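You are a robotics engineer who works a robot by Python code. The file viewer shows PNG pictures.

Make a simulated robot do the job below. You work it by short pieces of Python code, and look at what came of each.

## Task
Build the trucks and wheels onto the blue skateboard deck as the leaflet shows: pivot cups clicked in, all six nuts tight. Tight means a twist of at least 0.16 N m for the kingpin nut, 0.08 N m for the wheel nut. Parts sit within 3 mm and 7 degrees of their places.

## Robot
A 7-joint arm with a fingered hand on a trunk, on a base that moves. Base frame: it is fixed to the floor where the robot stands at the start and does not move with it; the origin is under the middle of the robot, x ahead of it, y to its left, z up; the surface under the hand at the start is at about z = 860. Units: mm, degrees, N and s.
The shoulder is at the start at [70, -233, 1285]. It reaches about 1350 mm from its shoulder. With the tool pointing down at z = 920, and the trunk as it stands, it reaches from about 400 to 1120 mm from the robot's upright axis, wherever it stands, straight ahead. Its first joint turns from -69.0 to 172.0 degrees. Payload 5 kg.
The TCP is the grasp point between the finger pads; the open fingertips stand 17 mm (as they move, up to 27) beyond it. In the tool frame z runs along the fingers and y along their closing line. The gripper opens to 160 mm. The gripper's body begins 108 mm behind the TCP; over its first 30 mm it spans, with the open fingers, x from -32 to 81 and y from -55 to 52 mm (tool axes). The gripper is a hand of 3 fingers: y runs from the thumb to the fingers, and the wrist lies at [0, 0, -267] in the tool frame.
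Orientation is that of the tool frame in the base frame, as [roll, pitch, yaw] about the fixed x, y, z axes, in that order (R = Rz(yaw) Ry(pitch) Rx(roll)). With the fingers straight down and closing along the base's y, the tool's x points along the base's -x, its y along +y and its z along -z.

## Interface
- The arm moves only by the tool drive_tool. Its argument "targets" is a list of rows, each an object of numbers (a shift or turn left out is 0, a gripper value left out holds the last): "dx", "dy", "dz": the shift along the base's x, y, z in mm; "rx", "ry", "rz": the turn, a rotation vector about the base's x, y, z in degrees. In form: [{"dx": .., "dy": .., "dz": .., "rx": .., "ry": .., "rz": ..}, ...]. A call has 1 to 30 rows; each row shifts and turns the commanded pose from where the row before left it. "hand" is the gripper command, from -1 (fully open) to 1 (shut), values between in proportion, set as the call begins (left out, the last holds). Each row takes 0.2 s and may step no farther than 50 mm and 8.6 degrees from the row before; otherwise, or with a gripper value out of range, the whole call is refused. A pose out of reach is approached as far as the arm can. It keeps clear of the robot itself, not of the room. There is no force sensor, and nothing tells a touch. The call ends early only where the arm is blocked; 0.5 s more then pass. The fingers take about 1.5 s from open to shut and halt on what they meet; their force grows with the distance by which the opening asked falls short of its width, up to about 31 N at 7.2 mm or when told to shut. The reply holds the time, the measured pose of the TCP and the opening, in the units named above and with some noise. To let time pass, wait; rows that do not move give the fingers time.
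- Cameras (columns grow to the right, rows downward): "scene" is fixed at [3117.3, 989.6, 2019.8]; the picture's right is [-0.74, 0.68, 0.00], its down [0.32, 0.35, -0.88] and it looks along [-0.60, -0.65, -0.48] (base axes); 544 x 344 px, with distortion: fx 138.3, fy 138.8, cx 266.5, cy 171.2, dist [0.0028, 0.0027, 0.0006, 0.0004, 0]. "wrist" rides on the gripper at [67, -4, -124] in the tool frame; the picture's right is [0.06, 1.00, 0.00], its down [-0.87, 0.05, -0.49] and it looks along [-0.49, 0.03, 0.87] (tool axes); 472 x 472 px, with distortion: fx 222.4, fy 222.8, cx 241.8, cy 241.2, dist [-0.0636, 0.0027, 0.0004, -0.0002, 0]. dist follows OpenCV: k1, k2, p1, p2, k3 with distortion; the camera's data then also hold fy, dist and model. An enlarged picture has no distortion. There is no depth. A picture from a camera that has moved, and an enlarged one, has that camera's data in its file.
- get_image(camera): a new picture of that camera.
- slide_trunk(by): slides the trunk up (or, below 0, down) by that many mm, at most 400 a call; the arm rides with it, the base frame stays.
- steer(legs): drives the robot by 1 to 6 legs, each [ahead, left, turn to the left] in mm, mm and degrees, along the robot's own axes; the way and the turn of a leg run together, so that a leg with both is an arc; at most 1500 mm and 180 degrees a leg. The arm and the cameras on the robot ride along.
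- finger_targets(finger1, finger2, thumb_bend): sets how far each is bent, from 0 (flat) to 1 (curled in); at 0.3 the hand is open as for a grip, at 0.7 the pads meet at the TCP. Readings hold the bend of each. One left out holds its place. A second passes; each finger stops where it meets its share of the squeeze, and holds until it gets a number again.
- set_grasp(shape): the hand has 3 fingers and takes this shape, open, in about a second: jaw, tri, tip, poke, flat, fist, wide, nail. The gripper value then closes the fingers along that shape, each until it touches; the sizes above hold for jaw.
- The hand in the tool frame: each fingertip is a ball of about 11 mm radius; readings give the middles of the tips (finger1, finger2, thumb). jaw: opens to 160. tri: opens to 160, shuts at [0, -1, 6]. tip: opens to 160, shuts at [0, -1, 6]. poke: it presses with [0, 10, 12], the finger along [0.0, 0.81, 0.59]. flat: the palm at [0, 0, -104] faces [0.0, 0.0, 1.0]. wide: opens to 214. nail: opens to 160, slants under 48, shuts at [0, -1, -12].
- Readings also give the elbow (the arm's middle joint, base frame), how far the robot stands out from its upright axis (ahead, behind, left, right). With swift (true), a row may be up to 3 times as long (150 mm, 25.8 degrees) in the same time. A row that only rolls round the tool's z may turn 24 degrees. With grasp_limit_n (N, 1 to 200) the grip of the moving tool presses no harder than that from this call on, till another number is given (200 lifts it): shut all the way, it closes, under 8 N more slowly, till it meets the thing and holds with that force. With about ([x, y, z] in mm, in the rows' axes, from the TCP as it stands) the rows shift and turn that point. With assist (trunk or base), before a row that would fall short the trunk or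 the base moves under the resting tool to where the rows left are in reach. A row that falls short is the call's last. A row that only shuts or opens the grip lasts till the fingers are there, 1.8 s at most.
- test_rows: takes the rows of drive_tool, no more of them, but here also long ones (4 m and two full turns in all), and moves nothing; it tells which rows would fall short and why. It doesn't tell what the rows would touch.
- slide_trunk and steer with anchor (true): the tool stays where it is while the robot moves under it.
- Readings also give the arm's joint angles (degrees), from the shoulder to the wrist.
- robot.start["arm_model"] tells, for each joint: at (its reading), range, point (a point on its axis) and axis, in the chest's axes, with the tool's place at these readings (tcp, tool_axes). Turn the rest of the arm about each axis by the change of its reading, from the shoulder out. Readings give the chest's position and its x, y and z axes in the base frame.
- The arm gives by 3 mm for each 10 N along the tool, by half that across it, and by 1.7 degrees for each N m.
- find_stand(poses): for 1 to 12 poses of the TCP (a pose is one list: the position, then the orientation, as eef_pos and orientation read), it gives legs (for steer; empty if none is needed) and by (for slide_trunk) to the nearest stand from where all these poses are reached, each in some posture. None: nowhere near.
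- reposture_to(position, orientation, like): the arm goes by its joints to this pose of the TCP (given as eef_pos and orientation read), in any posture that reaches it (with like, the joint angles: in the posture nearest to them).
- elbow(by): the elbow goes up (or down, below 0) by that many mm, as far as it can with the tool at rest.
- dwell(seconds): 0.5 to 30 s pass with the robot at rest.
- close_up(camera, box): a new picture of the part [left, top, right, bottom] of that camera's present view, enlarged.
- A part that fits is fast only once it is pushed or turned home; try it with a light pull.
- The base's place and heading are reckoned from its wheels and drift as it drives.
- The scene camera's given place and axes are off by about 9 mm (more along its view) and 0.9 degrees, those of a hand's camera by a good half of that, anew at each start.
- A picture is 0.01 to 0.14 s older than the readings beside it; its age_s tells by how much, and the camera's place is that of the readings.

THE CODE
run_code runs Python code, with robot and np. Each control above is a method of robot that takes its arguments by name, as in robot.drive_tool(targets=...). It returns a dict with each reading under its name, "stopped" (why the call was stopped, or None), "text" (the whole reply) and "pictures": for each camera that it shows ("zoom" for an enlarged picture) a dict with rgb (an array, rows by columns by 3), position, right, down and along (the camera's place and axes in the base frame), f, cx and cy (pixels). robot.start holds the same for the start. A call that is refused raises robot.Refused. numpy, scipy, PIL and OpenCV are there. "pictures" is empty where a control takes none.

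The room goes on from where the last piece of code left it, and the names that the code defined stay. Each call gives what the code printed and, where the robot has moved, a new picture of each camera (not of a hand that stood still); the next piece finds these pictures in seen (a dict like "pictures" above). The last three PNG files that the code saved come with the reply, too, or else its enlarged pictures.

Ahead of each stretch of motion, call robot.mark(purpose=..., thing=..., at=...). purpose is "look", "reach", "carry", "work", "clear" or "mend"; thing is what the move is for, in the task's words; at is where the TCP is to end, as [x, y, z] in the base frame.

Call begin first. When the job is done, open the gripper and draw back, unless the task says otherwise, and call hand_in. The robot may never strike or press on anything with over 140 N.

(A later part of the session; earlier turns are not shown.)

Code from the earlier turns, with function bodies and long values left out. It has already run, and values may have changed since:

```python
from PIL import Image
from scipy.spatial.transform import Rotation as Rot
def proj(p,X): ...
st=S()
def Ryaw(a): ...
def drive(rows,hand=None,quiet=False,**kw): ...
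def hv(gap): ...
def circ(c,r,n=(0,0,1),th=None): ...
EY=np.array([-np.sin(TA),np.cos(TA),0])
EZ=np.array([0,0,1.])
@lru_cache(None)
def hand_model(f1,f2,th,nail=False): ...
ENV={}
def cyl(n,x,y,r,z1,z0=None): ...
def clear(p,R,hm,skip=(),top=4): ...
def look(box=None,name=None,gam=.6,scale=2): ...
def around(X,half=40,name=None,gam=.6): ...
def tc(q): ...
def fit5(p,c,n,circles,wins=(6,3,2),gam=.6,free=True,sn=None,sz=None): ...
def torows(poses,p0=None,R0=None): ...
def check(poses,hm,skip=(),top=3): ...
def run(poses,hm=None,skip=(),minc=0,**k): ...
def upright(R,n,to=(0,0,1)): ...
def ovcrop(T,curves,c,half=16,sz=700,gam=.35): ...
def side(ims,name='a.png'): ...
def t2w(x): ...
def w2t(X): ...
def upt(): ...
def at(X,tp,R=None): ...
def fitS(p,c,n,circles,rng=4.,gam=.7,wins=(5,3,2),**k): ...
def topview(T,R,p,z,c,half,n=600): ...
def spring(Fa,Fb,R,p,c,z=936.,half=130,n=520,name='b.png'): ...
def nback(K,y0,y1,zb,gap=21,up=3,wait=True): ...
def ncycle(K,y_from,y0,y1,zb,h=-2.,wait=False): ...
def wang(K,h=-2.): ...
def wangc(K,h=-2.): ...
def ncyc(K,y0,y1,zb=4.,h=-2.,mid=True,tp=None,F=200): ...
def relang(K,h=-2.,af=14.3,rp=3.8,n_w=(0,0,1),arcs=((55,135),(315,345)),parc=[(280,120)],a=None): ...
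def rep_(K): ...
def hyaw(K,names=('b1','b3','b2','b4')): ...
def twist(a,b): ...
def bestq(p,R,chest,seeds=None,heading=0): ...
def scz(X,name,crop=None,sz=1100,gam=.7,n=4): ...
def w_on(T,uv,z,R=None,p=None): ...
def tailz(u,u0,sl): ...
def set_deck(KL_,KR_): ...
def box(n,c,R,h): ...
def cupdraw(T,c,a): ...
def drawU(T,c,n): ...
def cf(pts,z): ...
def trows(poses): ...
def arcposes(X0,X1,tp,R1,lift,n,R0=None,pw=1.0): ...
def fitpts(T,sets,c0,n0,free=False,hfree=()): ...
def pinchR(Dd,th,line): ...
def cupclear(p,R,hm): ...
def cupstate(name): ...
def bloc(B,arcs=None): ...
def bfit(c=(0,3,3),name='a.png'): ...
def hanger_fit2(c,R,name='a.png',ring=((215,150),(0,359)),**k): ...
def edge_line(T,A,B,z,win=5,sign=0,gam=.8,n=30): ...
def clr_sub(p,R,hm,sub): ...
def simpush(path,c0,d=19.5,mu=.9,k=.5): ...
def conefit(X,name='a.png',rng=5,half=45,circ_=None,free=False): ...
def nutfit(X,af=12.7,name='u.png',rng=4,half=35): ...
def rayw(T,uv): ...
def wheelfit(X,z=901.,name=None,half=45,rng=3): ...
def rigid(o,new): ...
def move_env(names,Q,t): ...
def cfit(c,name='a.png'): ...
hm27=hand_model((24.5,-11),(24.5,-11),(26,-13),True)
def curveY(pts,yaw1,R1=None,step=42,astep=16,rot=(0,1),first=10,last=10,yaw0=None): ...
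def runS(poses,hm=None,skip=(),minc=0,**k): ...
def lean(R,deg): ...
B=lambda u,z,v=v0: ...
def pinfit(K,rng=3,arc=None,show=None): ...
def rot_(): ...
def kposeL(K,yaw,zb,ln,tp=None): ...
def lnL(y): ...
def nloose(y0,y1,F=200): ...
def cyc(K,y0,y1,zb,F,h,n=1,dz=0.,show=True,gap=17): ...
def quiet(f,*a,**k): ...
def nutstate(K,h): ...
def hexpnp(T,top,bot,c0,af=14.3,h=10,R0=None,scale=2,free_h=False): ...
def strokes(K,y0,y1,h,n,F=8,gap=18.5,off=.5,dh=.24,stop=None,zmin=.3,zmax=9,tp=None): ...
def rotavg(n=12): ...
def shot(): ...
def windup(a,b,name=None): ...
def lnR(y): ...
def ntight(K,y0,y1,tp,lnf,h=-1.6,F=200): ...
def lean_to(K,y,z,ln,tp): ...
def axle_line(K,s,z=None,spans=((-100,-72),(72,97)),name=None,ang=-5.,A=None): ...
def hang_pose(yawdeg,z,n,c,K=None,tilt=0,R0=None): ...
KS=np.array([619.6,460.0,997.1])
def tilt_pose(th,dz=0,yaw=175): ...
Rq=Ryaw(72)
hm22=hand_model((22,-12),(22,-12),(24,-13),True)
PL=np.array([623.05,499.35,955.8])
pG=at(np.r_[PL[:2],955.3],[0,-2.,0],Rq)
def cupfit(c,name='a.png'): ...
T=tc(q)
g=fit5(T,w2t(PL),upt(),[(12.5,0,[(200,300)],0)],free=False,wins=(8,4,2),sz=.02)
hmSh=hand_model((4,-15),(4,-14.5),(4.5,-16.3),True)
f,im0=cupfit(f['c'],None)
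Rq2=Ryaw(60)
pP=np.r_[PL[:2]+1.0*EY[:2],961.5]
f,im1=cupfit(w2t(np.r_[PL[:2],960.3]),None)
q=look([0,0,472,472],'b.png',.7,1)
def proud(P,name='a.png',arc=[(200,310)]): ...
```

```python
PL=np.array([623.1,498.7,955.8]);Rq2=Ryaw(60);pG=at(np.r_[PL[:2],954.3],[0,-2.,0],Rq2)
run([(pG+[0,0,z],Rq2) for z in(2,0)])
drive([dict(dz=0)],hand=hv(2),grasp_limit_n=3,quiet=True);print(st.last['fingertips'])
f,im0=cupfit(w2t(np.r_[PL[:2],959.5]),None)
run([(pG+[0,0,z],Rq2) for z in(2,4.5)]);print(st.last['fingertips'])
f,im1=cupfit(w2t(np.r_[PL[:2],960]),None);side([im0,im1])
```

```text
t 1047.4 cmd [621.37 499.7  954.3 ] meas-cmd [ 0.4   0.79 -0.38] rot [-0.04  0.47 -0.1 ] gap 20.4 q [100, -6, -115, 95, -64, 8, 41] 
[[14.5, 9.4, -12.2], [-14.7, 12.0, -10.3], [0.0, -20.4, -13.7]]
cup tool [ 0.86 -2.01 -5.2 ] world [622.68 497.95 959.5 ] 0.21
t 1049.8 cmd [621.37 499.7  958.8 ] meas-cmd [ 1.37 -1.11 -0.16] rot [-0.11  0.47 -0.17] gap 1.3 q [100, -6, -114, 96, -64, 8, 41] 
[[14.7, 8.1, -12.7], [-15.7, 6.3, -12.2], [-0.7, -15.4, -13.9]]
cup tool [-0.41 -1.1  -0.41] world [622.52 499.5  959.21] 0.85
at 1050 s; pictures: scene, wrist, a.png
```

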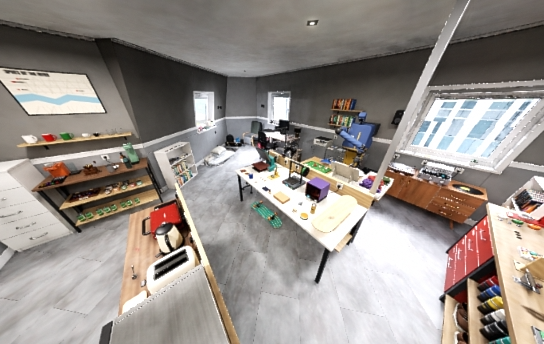

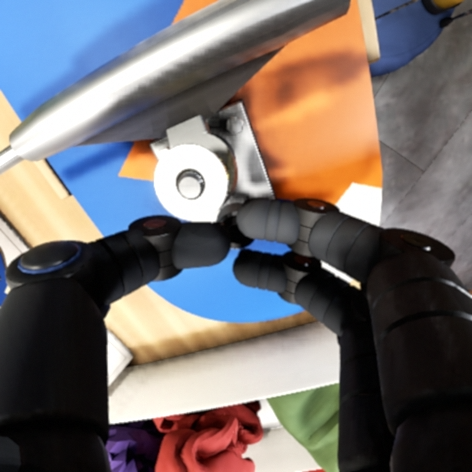

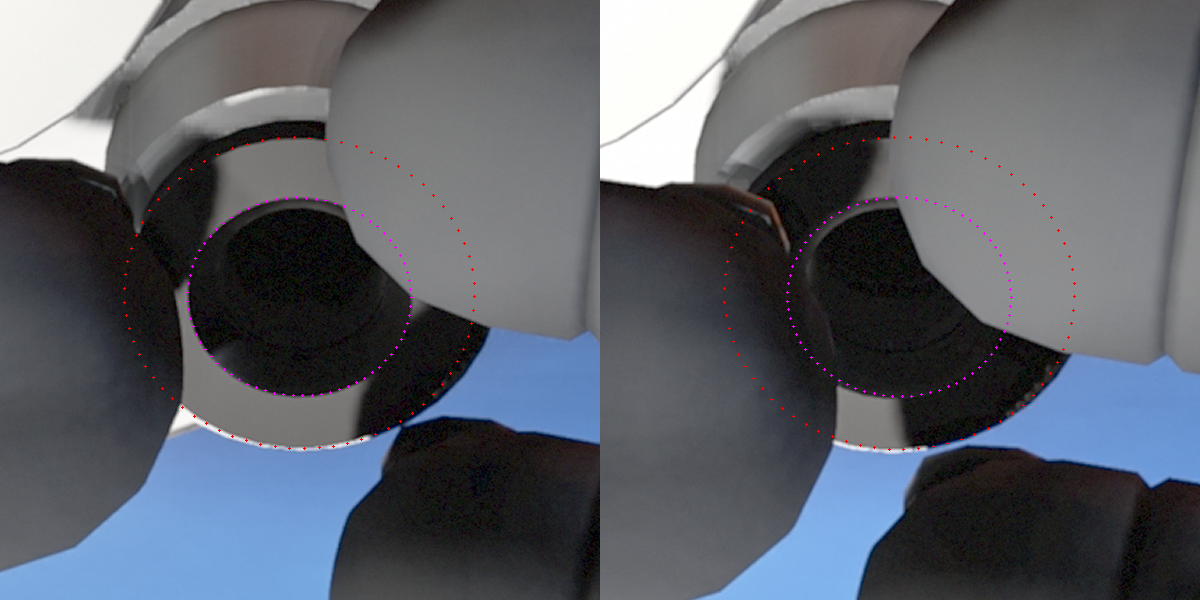

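```python
drive([dict(dz=0)],hand=hv(17),grasp_limit_n=30,quiet=True)
pG=at(np.r_[PL[:2],955.0],[0,-2.,0],Rq2)
run([(pG+[0,0,z],Rq2) for z in(1.5,0)])
drive([dict(dz=0)],hand=hv(1),grasp_limit_n=4,quiet=True);print(st.last['fingertips'])
f,im0=cupfit(w2t(np.r_[PL[:2],959.5]),None)
run([(pG+[0,0,z],Rq2) for z in(.6,1.2)]);print(st.last['fingertips'])
f,im1=cupfit(w2t(np.r_[PL[:2],960]),None)
run([(pG+[0,0,z],Rq2) for z in(2.2,3.2,4.5)]);print(st.last['fingertips'])
f,im2=cupfit(w2t(np.r_[PL[:2],960]),None);side([im0,im1,im2])
```

```text
t 1051.3 cmd [621.37 499.7  955.  ] meas-cmd [-0.35 -0.34 -1.74] rot [-0.02  0.42 -0.04] gap 16.5 q [100, -6, -115, 95, -64, 8, 41] 
[[14.7, 9.4, -13.3], [-15.5, 11.7, -11.7], [0.1, -18.8, -13.2]]
cup tool [ 0.72 -1.53 -4.44] world [622.33 498.32 959.44] 0.23
t 1053.7 cmd [621.37 499.7  956.2 ] meas-cmd [ 2.05 -0.23  0.87] rot [-0.1   0.43 -0.07] gap 3.3 q [100, -6, -114, 95, -64, 8, 41] 
[[15.0, 8.1, -12.8], [-14.3, 10.4, -12.2], [-0.2, -16.4, -13.4]]
cup tool [ 0.57  0.12 -6.11] world [620.98 499.27 962.31] 0.74
t 1054.7 cmd [621.37 499.7  959.5 ] meas-cmd [ 2.68  1.46 -1.66] rot [-0.05  0.38 -0.09] gap 2.4 q [100, -6, -114, 95, -64, 8, 41] 
[[15.0, 8.1, -12.8], [-14.8, 10.0, -11.2], [-0.2, -16.4, -13.4]]
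cup tool [-0.79  0.61 -2.73] world [621.24 500.69 962.23] 0.61
at 1055 s; pictures: scene, wrist, a.png
```

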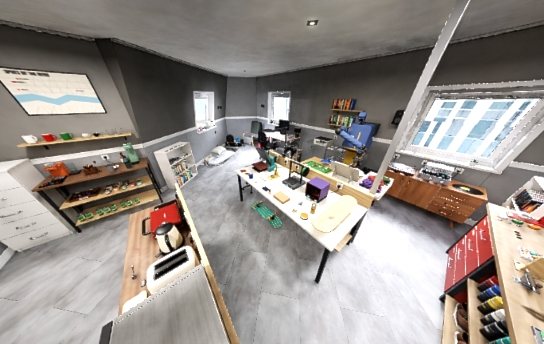

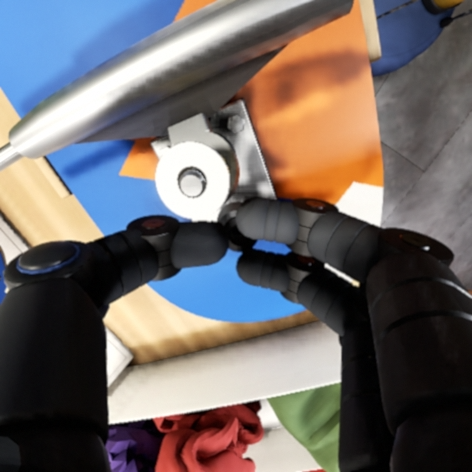

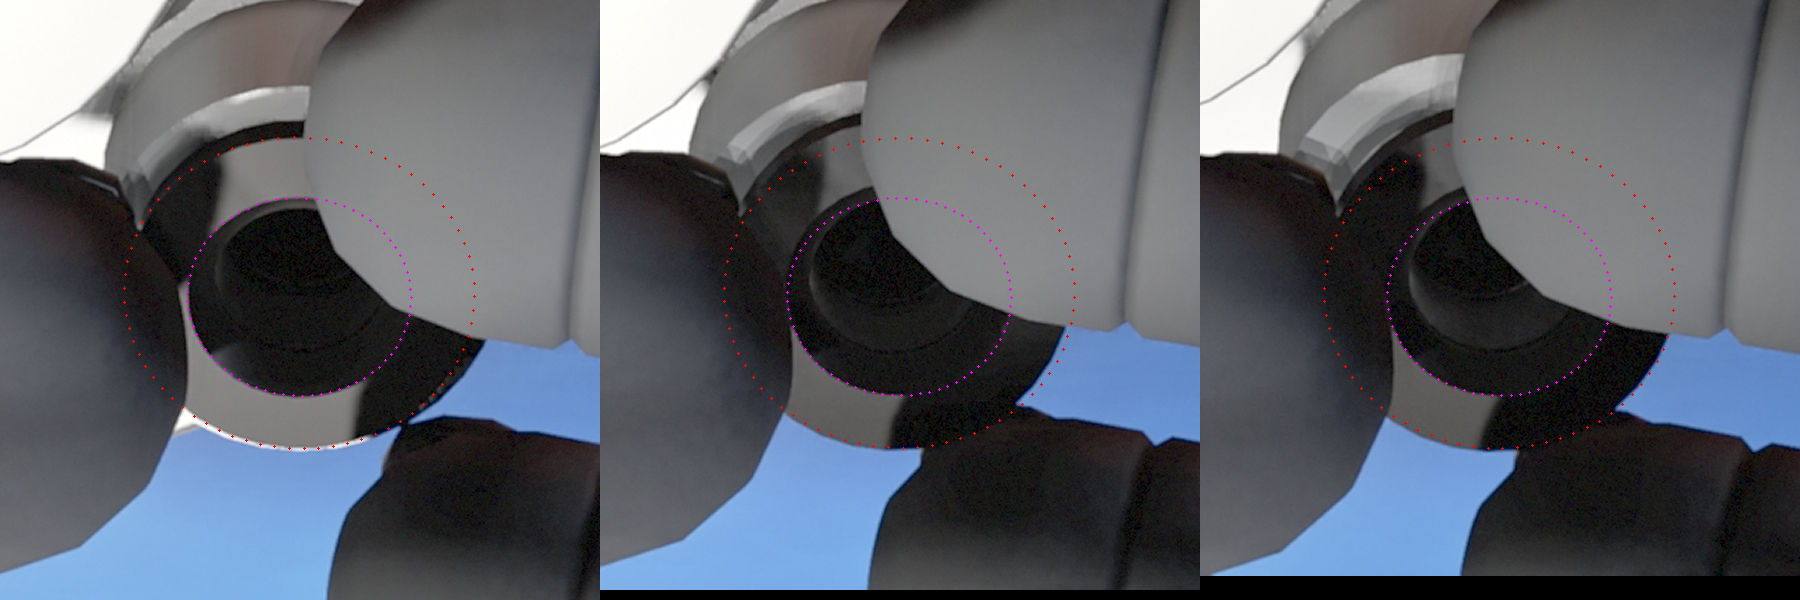

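```python
run([(pG+[0,0,z],Rq2) for z in(9,16,22)]);print(st.last['fingertips'])
q=around(PL+[0,0,8],35,'a.png',.5);T=tc(q)
scz(PL,'b.png',crop=80)
```

```text
t 1055.8 cmd [621.37 499.7  977.  ] meas-cmd [ 1.13  0.25 -0.1 ] rot [ 0.03  0.43 -0.06] gap 0.2 q [101, -6, -113, 96, -65, 9, 41] 
[[15.2, 6.6, -12.1], [-15.1, 6.8, -11.9], [-0.4, -10.6, -13.5]]
at 1056 s; pictures: scene, wrist, a.png, b.png
```

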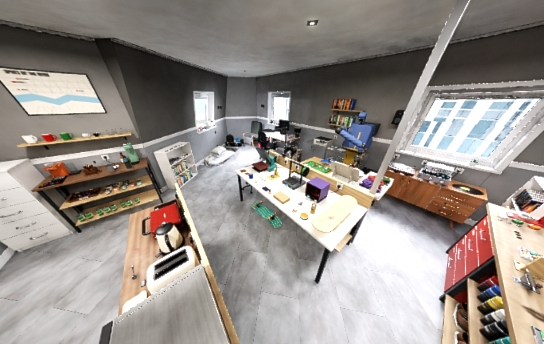

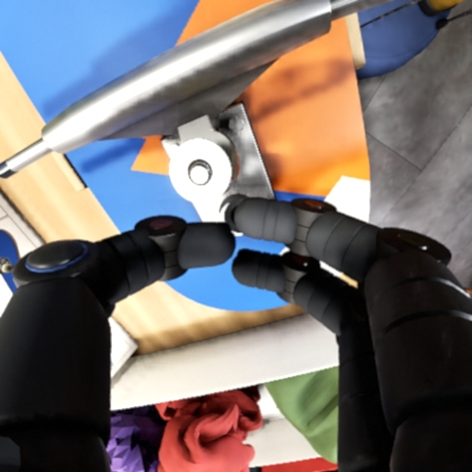

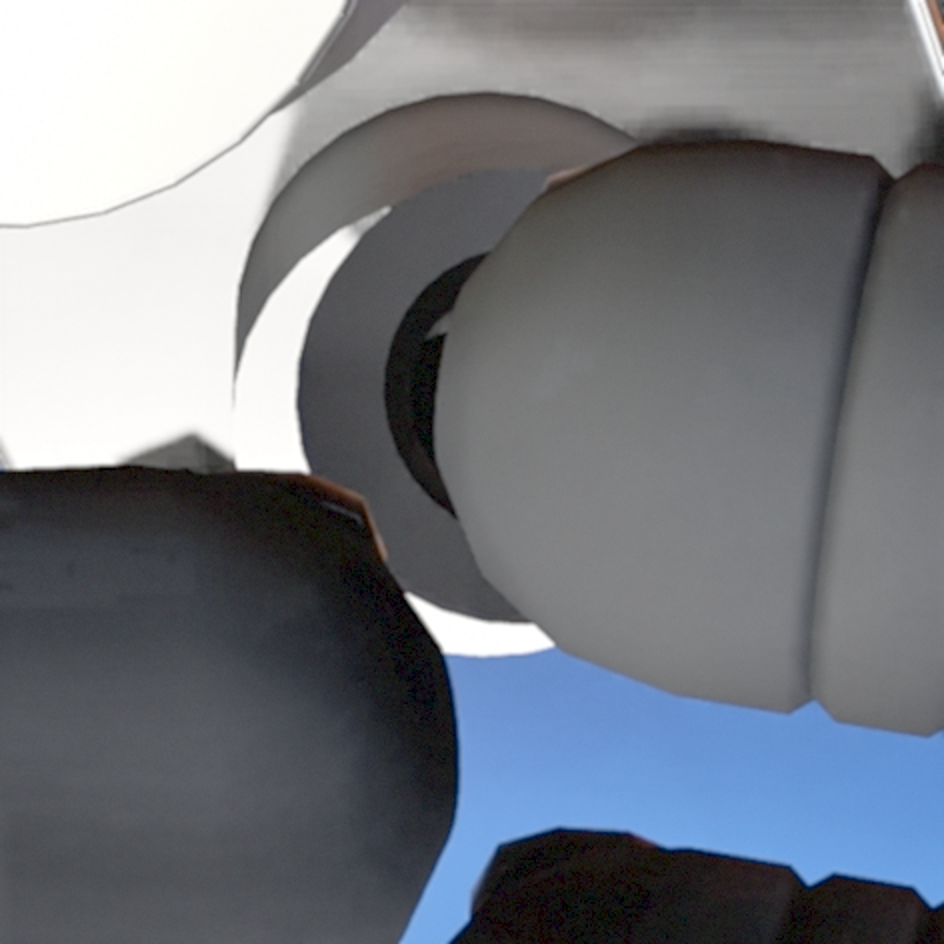

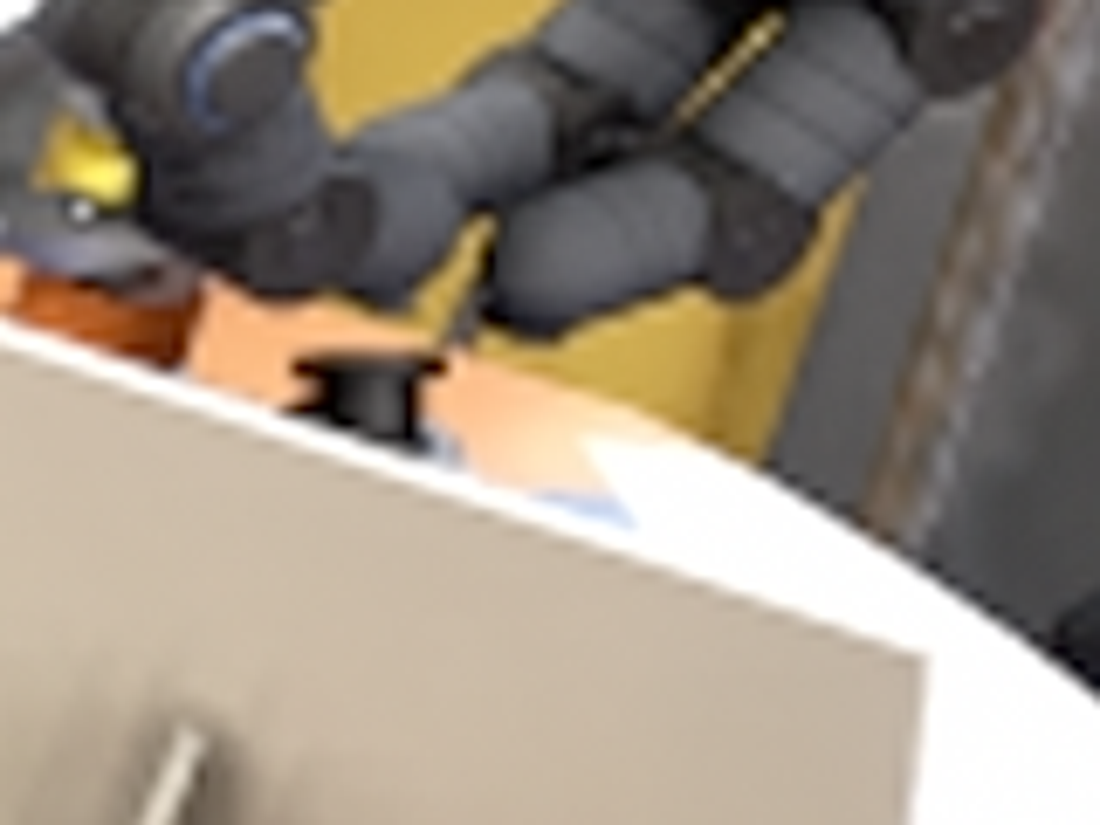

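```python
robot.mark(purpose='mend',thing='pivot cup',at=[float(x) for x in pG+[0,0,10]])
drive([dict(dz=0)],hand=hv(26),grasp_limit_n=30,quiet=True)
q=around(PL+[0,0,8],30,'a.png',.5);T=tc(q)
n0=st.R.inv().apply(EZ*.96-EY*.27);c0=w2t(w_on(T,(500/2,400/2),967))
```

```text
at 1057 s; pictures: scene, wrist, a.png
```

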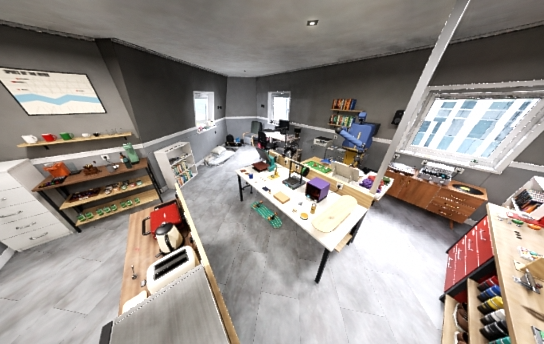

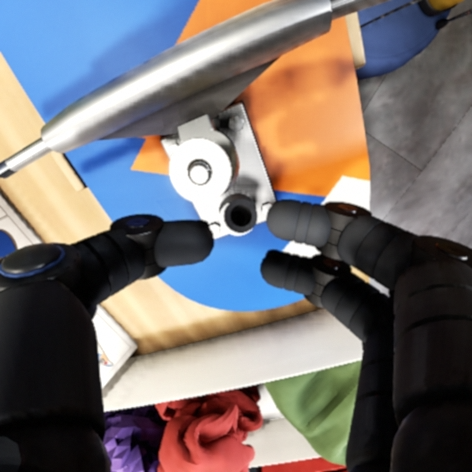

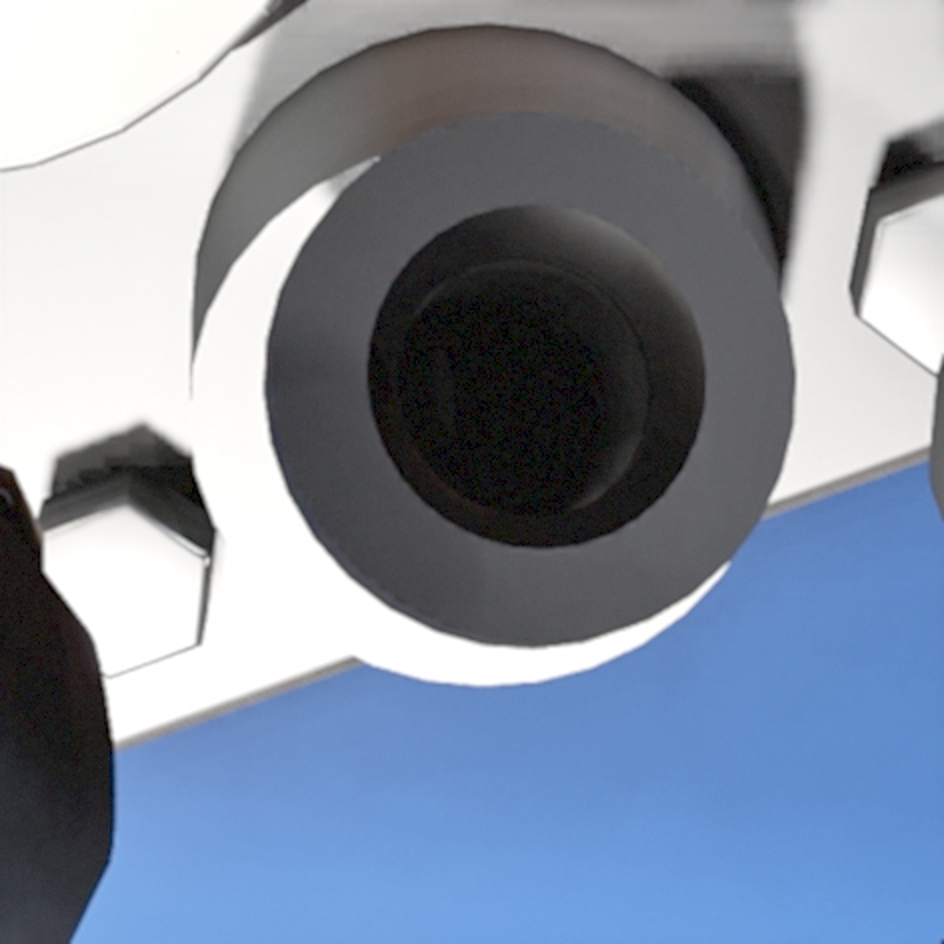

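```python
sets=[(10.5,0,[(268,380),(290,250),(380,157),(520,112),(680,155),(770,265),(794,380),(765,520),(680,605),(535,646),(400,612),(300,505)]),(6.7,0,[(368,370),(410,255),(535,205),(660,260),(705,378),(660,490),(538,547),(415,495)]),(5.0,-3,[(400,380),(450,283),(530,262),(620,310),(648,390),(610,480)])]
c_,n_,hh,res=fitpts(T,sets,w2t(w_on(T,(532/2,378/2),968)),st.R.inv().apply(EZ*.93-EY*.35),free=True,hfree=(2,));print(t2w(c_),st.R.apply(n_),hh,res)
gb=fitpts(T,[(12.5,0,[(193,390),(215,280),(300,195),(375,157),(360,660),(490,685),(620,660),(725,570)])],w2t(PL),upt());print('boss',t2w(gb[0]),w_on(T,proj(T,gb[0]),956))
side([ovcrop(T,[proj(T,circ(c_+h*n_,r,n_)) for r,h in((10.5,0),(6.7,0))],c_,17,700,.5)])
```

```text
[618.02 494.53 966.37] [ 0.01 -0.29  0.96] [5.3] 3.6185300407739662
boss [622.33 498.7  957.36] [622.61 499.21 956.  ]
at 1057 s; pictures: a.png
```

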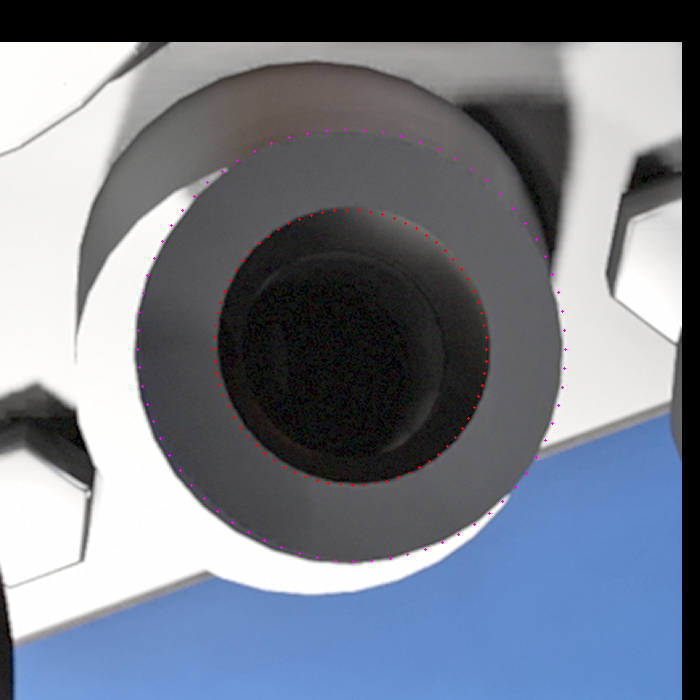

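```python
nw=np.array([-.31,-.26,.915]);nw/=np.linalg.norm(nw);Cw=t2w(c_);PL=np.array([622.7,499.0,956.]);cyl('pivL',*PL[:2],12.5,956,940)
hmCu=hand_model((11,-12),(11,-12),(19,-13),True)
for yaw in(45,52,60,68):
    R_=upright(Ryaw(yaw),[0,0,-1],nw);p_=at(Cw,[0,-1.5,-6.3],R_);print(yaw,clear(p_,R_,hm22,[],2),clear(p_,R_,hmCu,[],2))
```

```text
45 [(-7.9, 'hringL', 'th2'), (-4.9, 'stackL', 'th2')] [(-8.5, 'hringL', 'th2'), (-5.5, 'stackL', 'th2')]
52 [(-4.8, 'hringL', 'th2'), (-1.8, 'stackL', 'th2')] [(-5.5, 'hringL', 'th2'), (-2.5, 'stackL', 'th2')]
60 [(-1.5, 'hringL', 'th2'), (1.5, 'stackL', 'th2')] [(-2.2, 'hringL', 'th2'), (0.8, 'stackL', 'th2')]
68 [(1.4, 'hringL', 'th2'), (4.4, 'stackL', 'th2')] [(0.7, 'hringL', 'th2'), (3.7, 'stackL', 'th2')]
at 1057 s; pictures: none, as the robot has not moved
```

```python
import inspect
q=around(Cw,40,'a.png',.55)
w=look();Image.fromarray((255*(w['rgb']/255.)**.6).astype(np.uint8)).resize((944,944),Image.BICUBIC).save('b.png')
print(Cw,nw,PL,KS)
for n,o in ENV.items(): print(n,o if len(str(o))<200 else str(o)[:200])
for yaw in (60,68,74,80,86):
    R_=upright(Ryaw(yaw),[0,0,-1],nw); p_=at(Cw,[0,-1.5,-6.3],R_)
    print(yaw,p_,clear(p_,R_,hm22),clear(p_,R_,hmCu))
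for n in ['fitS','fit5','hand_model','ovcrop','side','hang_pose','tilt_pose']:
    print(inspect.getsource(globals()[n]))
```

```text
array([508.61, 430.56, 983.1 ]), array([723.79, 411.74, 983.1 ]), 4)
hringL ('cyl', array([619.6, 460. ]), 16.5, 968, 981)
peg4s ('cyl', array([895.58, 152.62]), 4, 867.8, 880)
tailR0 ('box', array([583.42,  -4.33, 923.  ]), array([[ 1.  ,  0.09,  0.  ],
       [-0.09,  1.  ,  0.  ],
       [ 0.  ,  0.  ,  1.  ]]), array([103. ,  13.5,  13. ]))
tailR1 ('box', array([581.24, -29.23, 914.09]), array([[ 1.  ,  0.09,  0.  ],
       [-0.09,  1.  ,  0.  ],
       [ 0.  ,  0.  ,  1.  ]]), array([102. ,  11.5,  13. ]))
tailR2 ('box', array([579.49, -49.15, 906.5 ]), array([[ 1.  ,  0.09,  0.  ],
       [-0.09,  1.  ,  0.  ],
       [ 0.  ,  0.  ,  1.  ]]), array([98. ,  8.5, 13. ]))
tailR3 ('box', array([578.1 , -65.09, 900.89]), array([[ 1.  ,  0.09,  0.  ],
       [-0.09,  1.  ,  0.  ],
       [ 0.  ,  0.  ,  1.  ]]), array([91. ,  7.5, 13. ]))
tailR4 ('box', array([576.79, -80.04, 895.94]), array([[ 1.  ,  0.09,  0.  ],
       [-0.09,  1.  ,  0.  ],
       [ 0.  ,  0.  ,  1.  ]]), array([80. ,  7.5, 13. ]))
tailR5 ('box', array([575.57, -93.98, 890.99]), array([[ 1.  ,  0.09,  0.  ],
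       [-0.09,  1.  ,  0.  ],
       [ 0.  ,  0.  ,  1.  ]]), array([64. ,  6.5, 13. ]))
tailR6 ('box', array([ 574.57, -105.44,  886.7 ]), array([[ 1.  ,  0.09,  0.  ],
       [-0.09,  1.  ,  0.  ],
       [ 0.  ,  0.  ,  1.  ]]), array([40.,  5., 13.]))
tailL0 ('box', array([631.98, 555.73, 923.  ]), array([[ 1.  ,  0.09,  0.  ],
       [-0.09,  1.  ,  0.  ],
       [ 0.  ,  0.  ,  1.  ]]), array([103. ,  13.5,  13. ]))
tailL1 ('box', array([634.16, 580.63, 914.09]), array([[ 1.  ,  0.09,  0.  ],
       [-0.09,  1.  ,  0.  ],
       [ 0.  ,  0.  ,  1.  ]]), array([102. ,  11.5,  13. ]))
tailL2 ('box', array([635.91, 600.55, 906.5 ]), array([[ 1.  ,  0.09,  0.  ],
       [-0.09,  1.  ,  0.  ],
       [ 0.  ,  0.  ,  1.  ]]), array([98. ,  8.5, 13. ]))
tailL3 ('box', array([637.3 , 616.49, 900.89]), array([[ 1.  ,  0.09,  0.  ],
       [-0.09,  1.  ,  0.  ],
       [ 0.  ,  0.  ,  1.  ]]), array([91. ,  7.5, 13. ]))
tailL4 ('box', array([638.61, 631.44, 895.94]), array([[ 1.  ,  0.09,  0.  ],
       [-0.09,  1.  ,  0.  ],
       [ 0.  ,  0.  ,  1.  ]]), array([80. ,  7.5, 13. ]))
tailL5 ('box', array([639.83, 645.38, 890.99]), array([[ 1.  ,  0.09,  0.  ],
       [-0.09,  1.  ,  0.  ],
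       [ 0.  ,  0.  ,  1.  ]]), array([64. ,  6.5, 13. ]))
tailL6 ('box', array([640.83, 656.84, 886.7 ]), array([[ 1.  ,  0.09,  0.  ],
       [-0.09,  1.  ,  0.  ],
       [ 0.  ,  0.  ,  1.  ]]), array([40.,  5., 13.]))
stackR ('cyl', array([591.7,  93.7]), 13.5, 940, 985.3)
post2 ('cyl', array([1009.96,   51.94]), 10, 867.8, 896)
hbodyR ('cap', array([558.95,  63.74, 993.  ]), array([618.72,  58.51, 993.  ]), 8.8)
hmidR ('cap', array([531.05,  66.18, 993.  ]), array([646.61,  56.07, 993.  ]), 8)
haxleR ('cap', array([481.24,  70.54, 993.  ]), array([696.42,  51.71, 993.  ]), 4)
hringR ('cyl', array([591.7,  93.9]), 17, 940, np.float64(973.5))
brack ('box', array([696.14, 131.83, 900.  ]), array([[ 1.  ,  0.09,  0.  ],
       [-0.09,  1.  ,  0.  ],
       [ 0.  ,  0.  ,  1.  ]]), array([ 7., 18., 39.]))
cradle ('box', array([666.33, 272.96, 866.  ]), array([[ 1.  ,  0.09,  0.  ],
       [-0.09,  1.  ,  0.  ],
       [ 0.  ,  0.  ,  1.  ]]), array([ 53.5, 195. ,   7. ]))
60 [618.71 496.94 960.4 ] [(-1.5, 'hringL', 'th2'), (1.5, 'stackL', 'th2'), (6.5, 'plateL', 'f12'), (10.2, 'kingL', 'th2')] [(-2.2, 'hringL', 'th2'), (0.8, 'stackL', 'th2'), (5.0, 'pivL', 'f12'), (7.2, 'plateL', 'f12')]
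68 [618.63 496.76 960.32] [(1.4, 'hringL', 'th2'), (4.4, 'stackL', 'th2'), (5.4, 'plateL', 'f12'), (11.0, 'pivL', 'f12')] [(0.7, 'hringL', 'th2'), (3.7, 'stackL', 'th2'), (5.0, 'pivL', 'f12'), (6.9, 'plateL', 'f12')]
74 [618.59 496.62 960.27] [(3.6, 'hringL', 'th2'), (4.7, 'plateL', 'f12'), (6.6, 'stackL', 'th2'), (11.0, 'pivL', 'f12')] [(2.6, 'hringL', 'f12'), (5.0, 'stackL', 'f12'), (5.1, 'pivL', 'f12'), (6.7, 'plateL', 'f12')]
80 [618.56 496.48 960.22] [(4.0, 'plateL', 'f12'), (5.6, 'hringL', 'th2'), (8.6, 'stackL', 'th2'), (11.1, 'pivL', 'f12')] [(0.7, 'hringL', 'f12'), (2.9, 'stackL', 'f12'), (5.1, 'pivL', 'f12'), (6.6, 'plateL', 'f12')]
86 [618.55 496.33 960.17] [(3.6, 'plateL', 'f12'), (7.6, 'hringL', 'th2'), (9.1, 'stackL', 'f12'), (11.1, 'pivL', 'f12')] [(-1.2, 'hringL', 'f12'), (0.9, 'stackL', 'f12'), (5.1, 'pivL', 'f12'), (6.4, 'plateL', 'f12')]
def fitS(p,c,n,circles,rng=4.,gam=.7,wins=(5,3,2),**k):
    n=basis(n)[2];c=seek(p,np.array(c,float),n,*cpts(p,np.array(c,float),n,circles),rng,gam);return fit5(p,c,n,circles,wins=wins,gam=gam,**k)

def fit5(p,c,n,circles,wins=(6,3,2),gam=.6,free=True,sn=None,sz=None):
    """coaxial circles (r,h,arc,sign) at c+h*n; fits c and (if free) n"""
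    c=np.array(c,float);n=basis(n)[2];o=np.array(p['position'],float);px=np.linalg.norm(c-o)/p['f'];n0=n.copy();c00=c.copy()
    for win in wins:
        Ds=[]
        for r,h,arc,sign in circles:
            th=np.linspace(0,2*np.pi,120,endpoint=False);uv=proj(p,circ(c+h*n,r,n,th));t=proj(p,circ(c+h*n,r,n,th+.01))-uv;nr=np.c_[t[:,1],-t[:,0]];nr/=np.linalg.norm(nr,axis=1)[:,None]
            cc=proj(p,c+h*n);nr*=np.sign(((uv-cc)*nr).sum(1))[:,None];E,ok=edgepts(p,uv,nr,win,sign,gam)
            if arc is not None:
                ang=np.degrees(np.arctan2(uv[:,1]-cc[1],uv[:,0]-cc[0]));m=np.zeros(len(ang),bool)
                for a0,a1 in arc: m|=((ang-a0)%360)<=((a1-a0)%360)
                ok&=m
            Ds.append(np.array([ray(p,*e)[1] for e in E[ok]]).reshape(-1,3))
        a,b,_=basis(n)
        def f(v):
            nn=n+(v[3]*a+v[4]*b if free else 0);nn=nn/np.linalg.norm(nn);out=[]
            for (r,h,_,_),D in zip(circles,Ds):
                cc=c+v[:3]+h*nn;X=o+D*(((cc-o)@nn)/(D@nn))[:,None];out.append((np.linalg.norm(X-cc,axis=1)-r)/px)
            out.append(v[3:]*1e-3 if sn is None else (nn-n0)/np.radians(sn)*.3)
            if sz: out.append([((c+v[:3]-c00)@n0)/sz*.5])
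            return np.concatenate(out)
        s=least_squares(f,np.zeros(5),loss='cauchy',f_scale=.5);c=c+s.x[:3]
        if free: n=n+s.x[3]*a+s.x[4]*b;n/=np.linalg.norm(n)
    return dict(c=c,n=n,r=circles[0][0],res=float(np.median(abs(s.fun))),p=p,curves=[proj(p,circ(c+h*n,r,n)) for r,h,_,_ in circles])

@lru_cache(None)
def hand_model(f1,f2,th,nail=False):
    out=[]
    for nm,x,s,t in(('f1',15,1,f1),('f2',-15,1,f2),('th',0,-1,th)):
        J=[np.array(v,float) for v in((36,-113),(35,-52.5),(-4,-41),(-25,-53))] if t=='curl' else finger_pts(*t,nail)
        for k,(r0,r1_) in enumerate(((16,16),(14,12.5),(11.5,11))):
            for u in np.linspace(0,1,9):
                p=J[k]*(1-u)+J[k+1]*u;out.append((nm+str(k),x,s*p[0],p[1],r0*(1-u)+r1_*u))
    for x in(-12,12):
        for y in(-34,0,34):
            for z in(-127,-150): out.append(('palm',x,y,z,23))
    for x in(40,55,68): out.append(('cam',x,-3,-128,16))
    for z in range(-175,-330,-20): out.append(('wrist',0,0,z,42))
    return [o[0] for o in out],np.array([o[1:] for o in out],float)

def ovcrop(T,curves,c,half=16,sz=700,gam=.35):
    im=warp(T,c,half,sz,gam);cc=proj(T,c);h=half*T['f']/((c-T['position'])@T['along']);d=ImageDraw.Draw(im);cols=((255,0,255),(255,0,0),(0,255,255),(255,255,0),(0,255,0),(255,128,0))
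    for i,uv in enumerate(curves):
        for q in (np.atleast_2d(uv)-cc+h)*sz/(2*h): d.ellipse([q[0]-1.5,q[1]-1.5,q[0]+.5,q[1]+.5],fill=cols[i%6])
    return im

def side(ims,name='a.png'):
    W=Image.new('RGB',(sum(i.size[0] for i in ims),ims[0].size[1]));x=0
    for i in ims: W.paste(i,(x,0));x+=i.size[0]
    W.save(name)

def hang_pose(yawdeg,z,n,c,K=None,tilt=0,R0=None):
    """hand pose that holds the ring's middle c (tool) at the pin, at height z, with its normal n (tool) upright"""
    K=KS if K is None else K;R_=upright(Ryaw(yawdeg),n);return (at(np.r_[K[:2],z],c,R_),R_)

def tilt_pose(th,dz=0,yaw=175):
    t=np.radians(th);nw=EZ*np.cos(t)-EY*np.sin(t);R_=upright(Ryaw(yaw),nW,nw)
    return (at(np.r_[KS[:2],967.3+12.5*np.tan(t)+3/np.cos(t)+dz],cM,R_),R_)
at 1057 s; pictures: a.png, b.png
```

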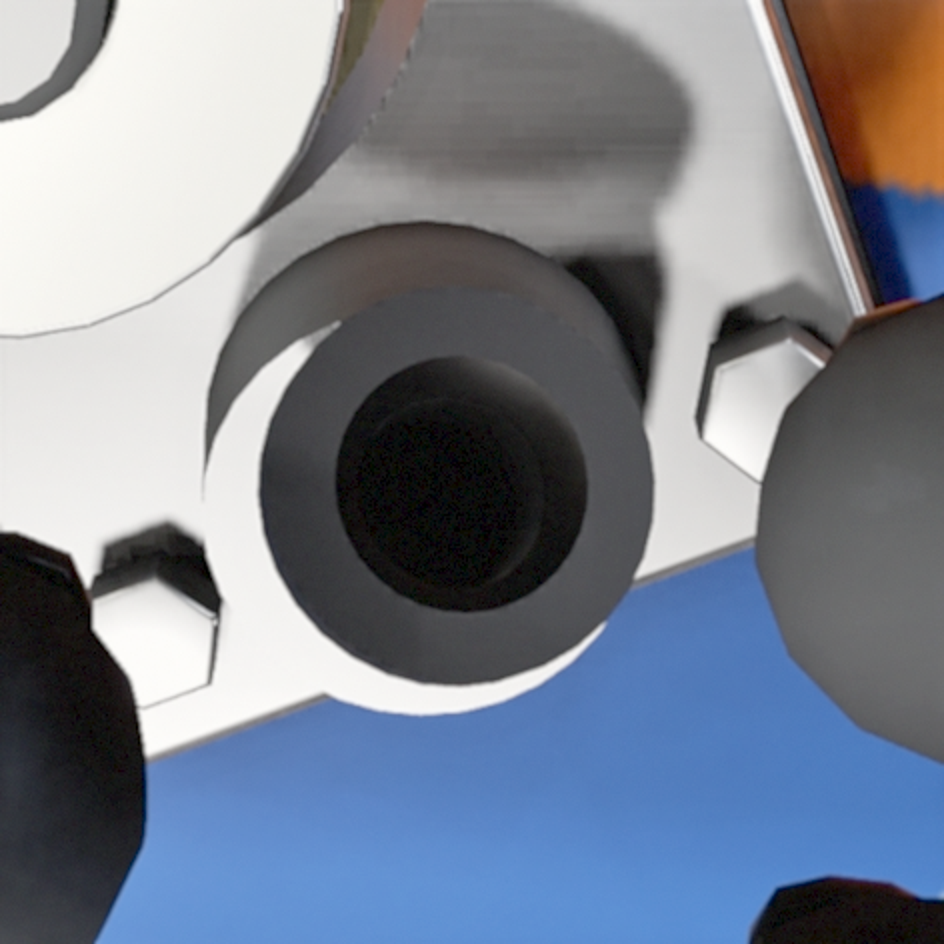

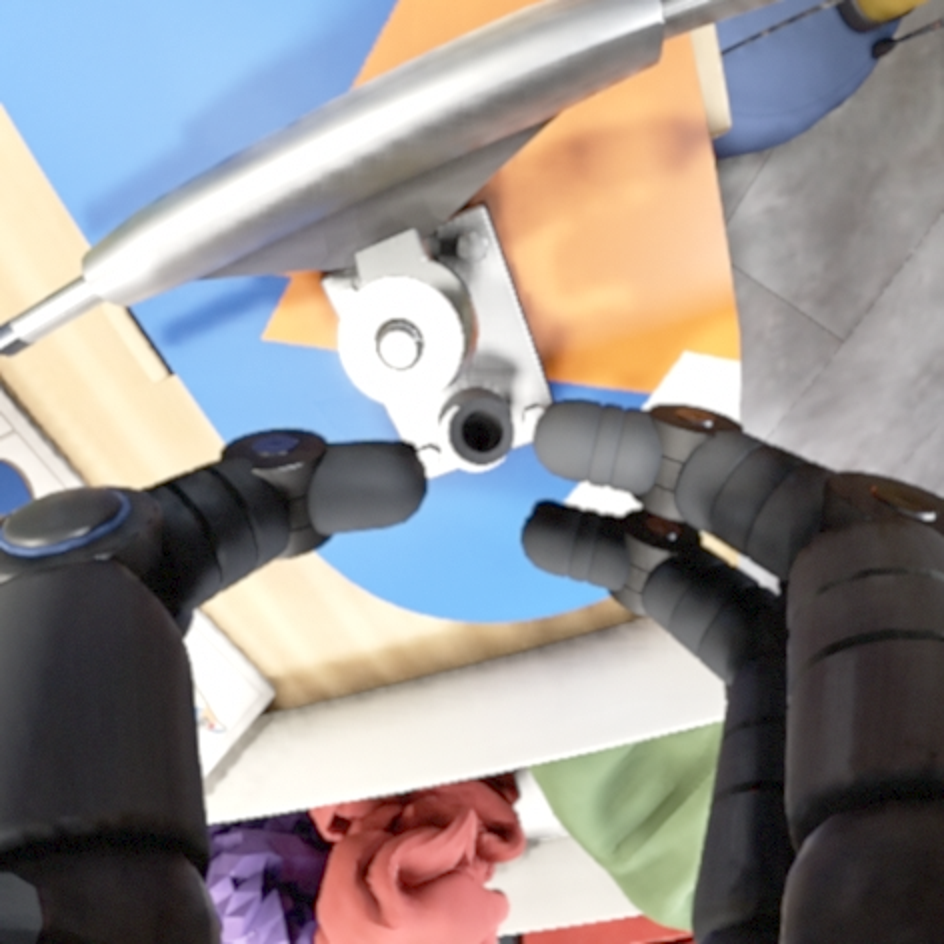

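```python
R_=upright(Ryaw(74),[0,0,-1],nw); p_=at(Cw,[0,-1.5,-6.3],R_)
nwn=np.array(nw)/np.linalg.norm(nw)
pre=p_+nwn*9
from scipy.spatial.transform import Slerp
sl=Slerp([0,1],Rot.concatenate([st.R,R_]))
poses=[(st.p+(pre-st.p)*u+np.array([0,0,3*np.sin(np.pi*u)]),sl(u)) for u in (.25,.5,.75,1)]
print(check(poses,hm27), np.degrees((R_*st.R.inv()).magnitude()))
robot.mark(purpose='mend',thing='pivot cup',at=p_.tolist())
run(poses,hm27,minc=0.5)
q=around(Cw,35);T=tc(q)
f=fitS(T,w2t(Cw),st.R.inv().apply(nwn),[(6.7,0,None,0),(10.5,0,None,0)],free=True,gam=.5,rng=2.5)
print(f['c'],t2w(f['c']),f['n'],f['res'])
side([ovcrop(T,f['curves'],f['c'],30,800,.5)],'a.png')
print(st.last['fingertips'])
```

```text
[(1.7, 'hringL', 'th2', 3), (3.6, 'stackL', 'th2', 3), (12.3, 'kingL', 'th2', 3)] 27.60767082881834
clear [(1.7, 'hringL', 'th2', 3), (3.6, 'stackL', 'th2', 3), (12.3, 'kingL', 'th2', 3)] 4
t 1058.2 cmd [615.8  494.28 968.5 ] meas-cmd [ 1.56 -1.16  1.21] rot [-0.05  0.33 -0.12] gap 23.9 q [102, 0, -117, 113, -52, -21, 35] 
[ 0.09 -0.93  5.27] [618.27 495.28 963.86] [ 0.16 -0.02 -0.99] 0.7054955053174399
[[15.3, 23.0, -11.7], [-15.3, 23.9, -12.1], [0.2, -25.6, -13.0]]
at 1058 s; pictures: scene, wrist, a.png
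```

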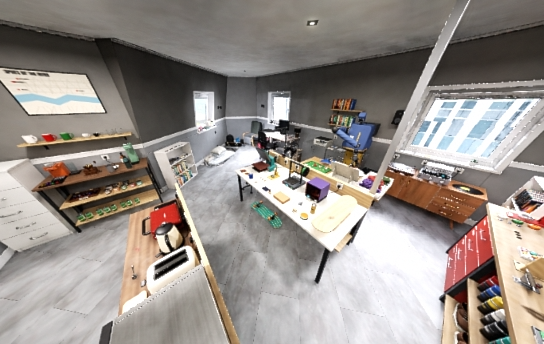

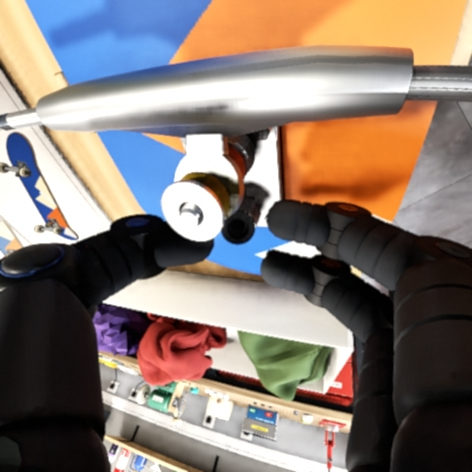

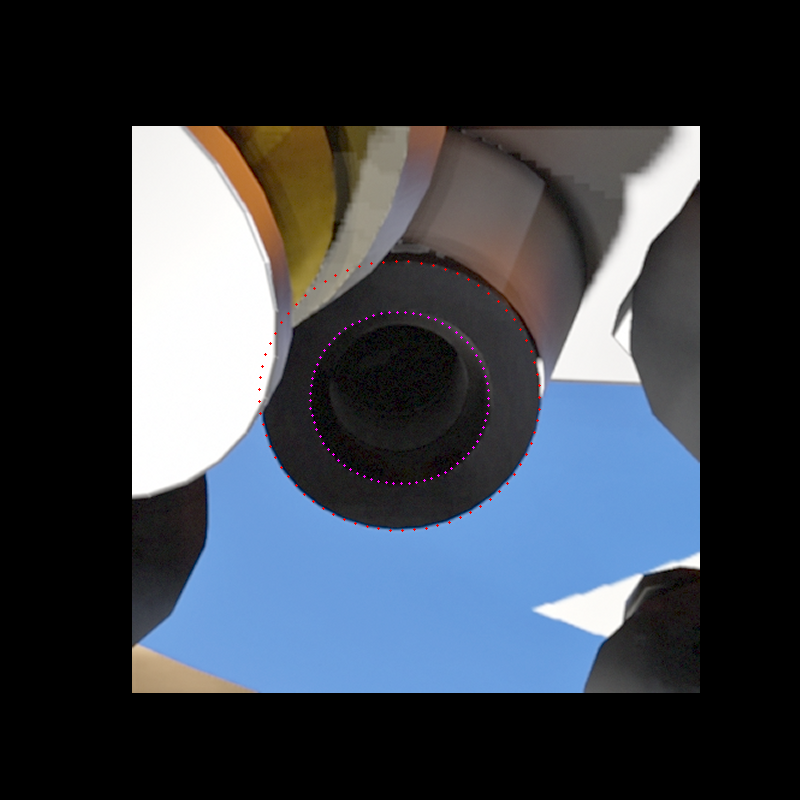

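```python
o1=np.array([621.37,499.7,977.0])+Ryaw(60).apply(T['position']);d1=np.array(Cw)-o1;d1/=np.linalg.norm(d1)
o2=t2w(T['position']);d2=t2w(f['c'])-o2;d2/=np.linalg.norm(d2)
s=np.linalg.lstsq(np.c_[d1,-d2],o2-o1,rcond=None)[0];print(o1+s[0]*d1,o2+s[1]*d2,np.degrees(np.arccos(d1@d2)))
X=(o1+s[0]*d1+o2+s[1]*d2)/2;print(w2t(X))
q=around(Cw,28);T=tc(q)
ims=[]
for z in (2.7,4,5.3):
    c0=T['position']+(f['c']-T['position'])*(z-T['position'][2])/(f['c'][2]-T['position'][2])
    g=fit5(T,c0,f['n'],[(6.7,0,None,0),(10.5,0,[(20,170)],0)],free=True,gam=.35,sz=.02,wins=(4,2,1.5))
    print(z,g['c'],g['n'],g['res'],st.R.apply(g['n']));ims.append(ovcrop(T,g['curves'],g['c'],16,500,.35))
side(ims,'a.png')
```

```text
[618.57 495.61 963.45] [618.49 495.66 963.45] 24.616250958506132
[-0.15 -0.97  5.82]
2.7 [ 1.43 -0.81  2.71] [ 0.11  0.08 -0.99] 0.5138467642974898 [-0.4  -0.33  0.85]
4 [ 0.84 -0.79  4.01] [ 0.14  0.07 -0.99] 0.5403667262967176 [-0.4  -0.36  0.84]
5.3 [ 0.06 -0.9   5.29] [ 0.16 -0.01 -0.99] 0.5402513052332446 [-0.33 -0.41  0.85]
at 1058 s; pictures: a.png
```

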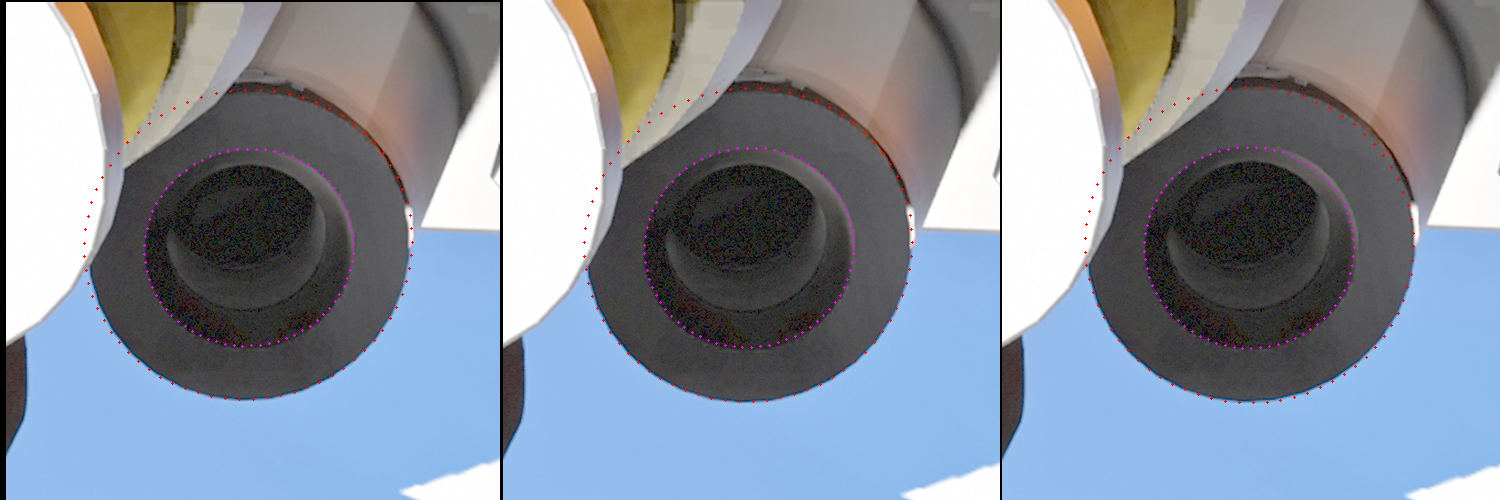

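```python
Cw=np.array([618.45,495.55,963.7])
p1=at(Cw,[0,-1.2,-5.8]);print(p1,clear(p1,st.R,hm22),clear(p1,st.R,hmCu))
robot.mark(purpose='mend',thing='pivot cup',at=p1.tolist())
poses=[(st.p+(p1-st.p)*u,st.R) for u in (.45,.8,1)]
run(poses,hm22,minc=0)
q=around(Cw,30);T=tc(q)
g=fit5(T,w2t(Cw),f['n'],[(6.7,0,None,0),(10.5,0,[(20,170)],0)],free=True,gam=.35,sz=.02,wins=(5,3,1.5))
print(g['c'],t2w(g['c']),g['n'],g['res'])
side([ovcrop(T,g['curves'],g['c'],24,800,.4)],'a.png')
print(st.last['fingertips'])
```

```text
[619.14 497.42 958.12] [(2.5, 'plateL', 'f12'), (4.5, 'hringL', 'th2'), (7.5, 'stackL', 'th2'), (9.5, 'pivL', 'th2')] [(3.3, 'pivL', 'f12'), (3.6, 'hringL', 'th2'), (4.6, 'plateL', 'f12'), (5.3, 'stackL', 'f12')]
clear [(1.2, 'hringL', 'th2', 0), (2.5, 'plateL', 'f12', 2), (3.7, 'stackL', 'th2', 0)] 3
t 1059.0 cmd [619.14 497.42 958.12] meas-cmd [ 1.11 -0.23  0.7 ] rot [ 0.01  0.42 -0.26] gap 23.9 q [101, 0, -118, 112, -52, -22, 34] 
[ 0.14 -0.83 -5.79] [618.08 495.53 963.56] [ 0.14  0.02 -0.99] 0.5115584878660313
[[15.3, 23.0, -11.7], [-15.3, 23.9, -12.1], [0.2, -25.6, -13.0]]
at 1059 s; pictures: scene, wrist, a.png
```

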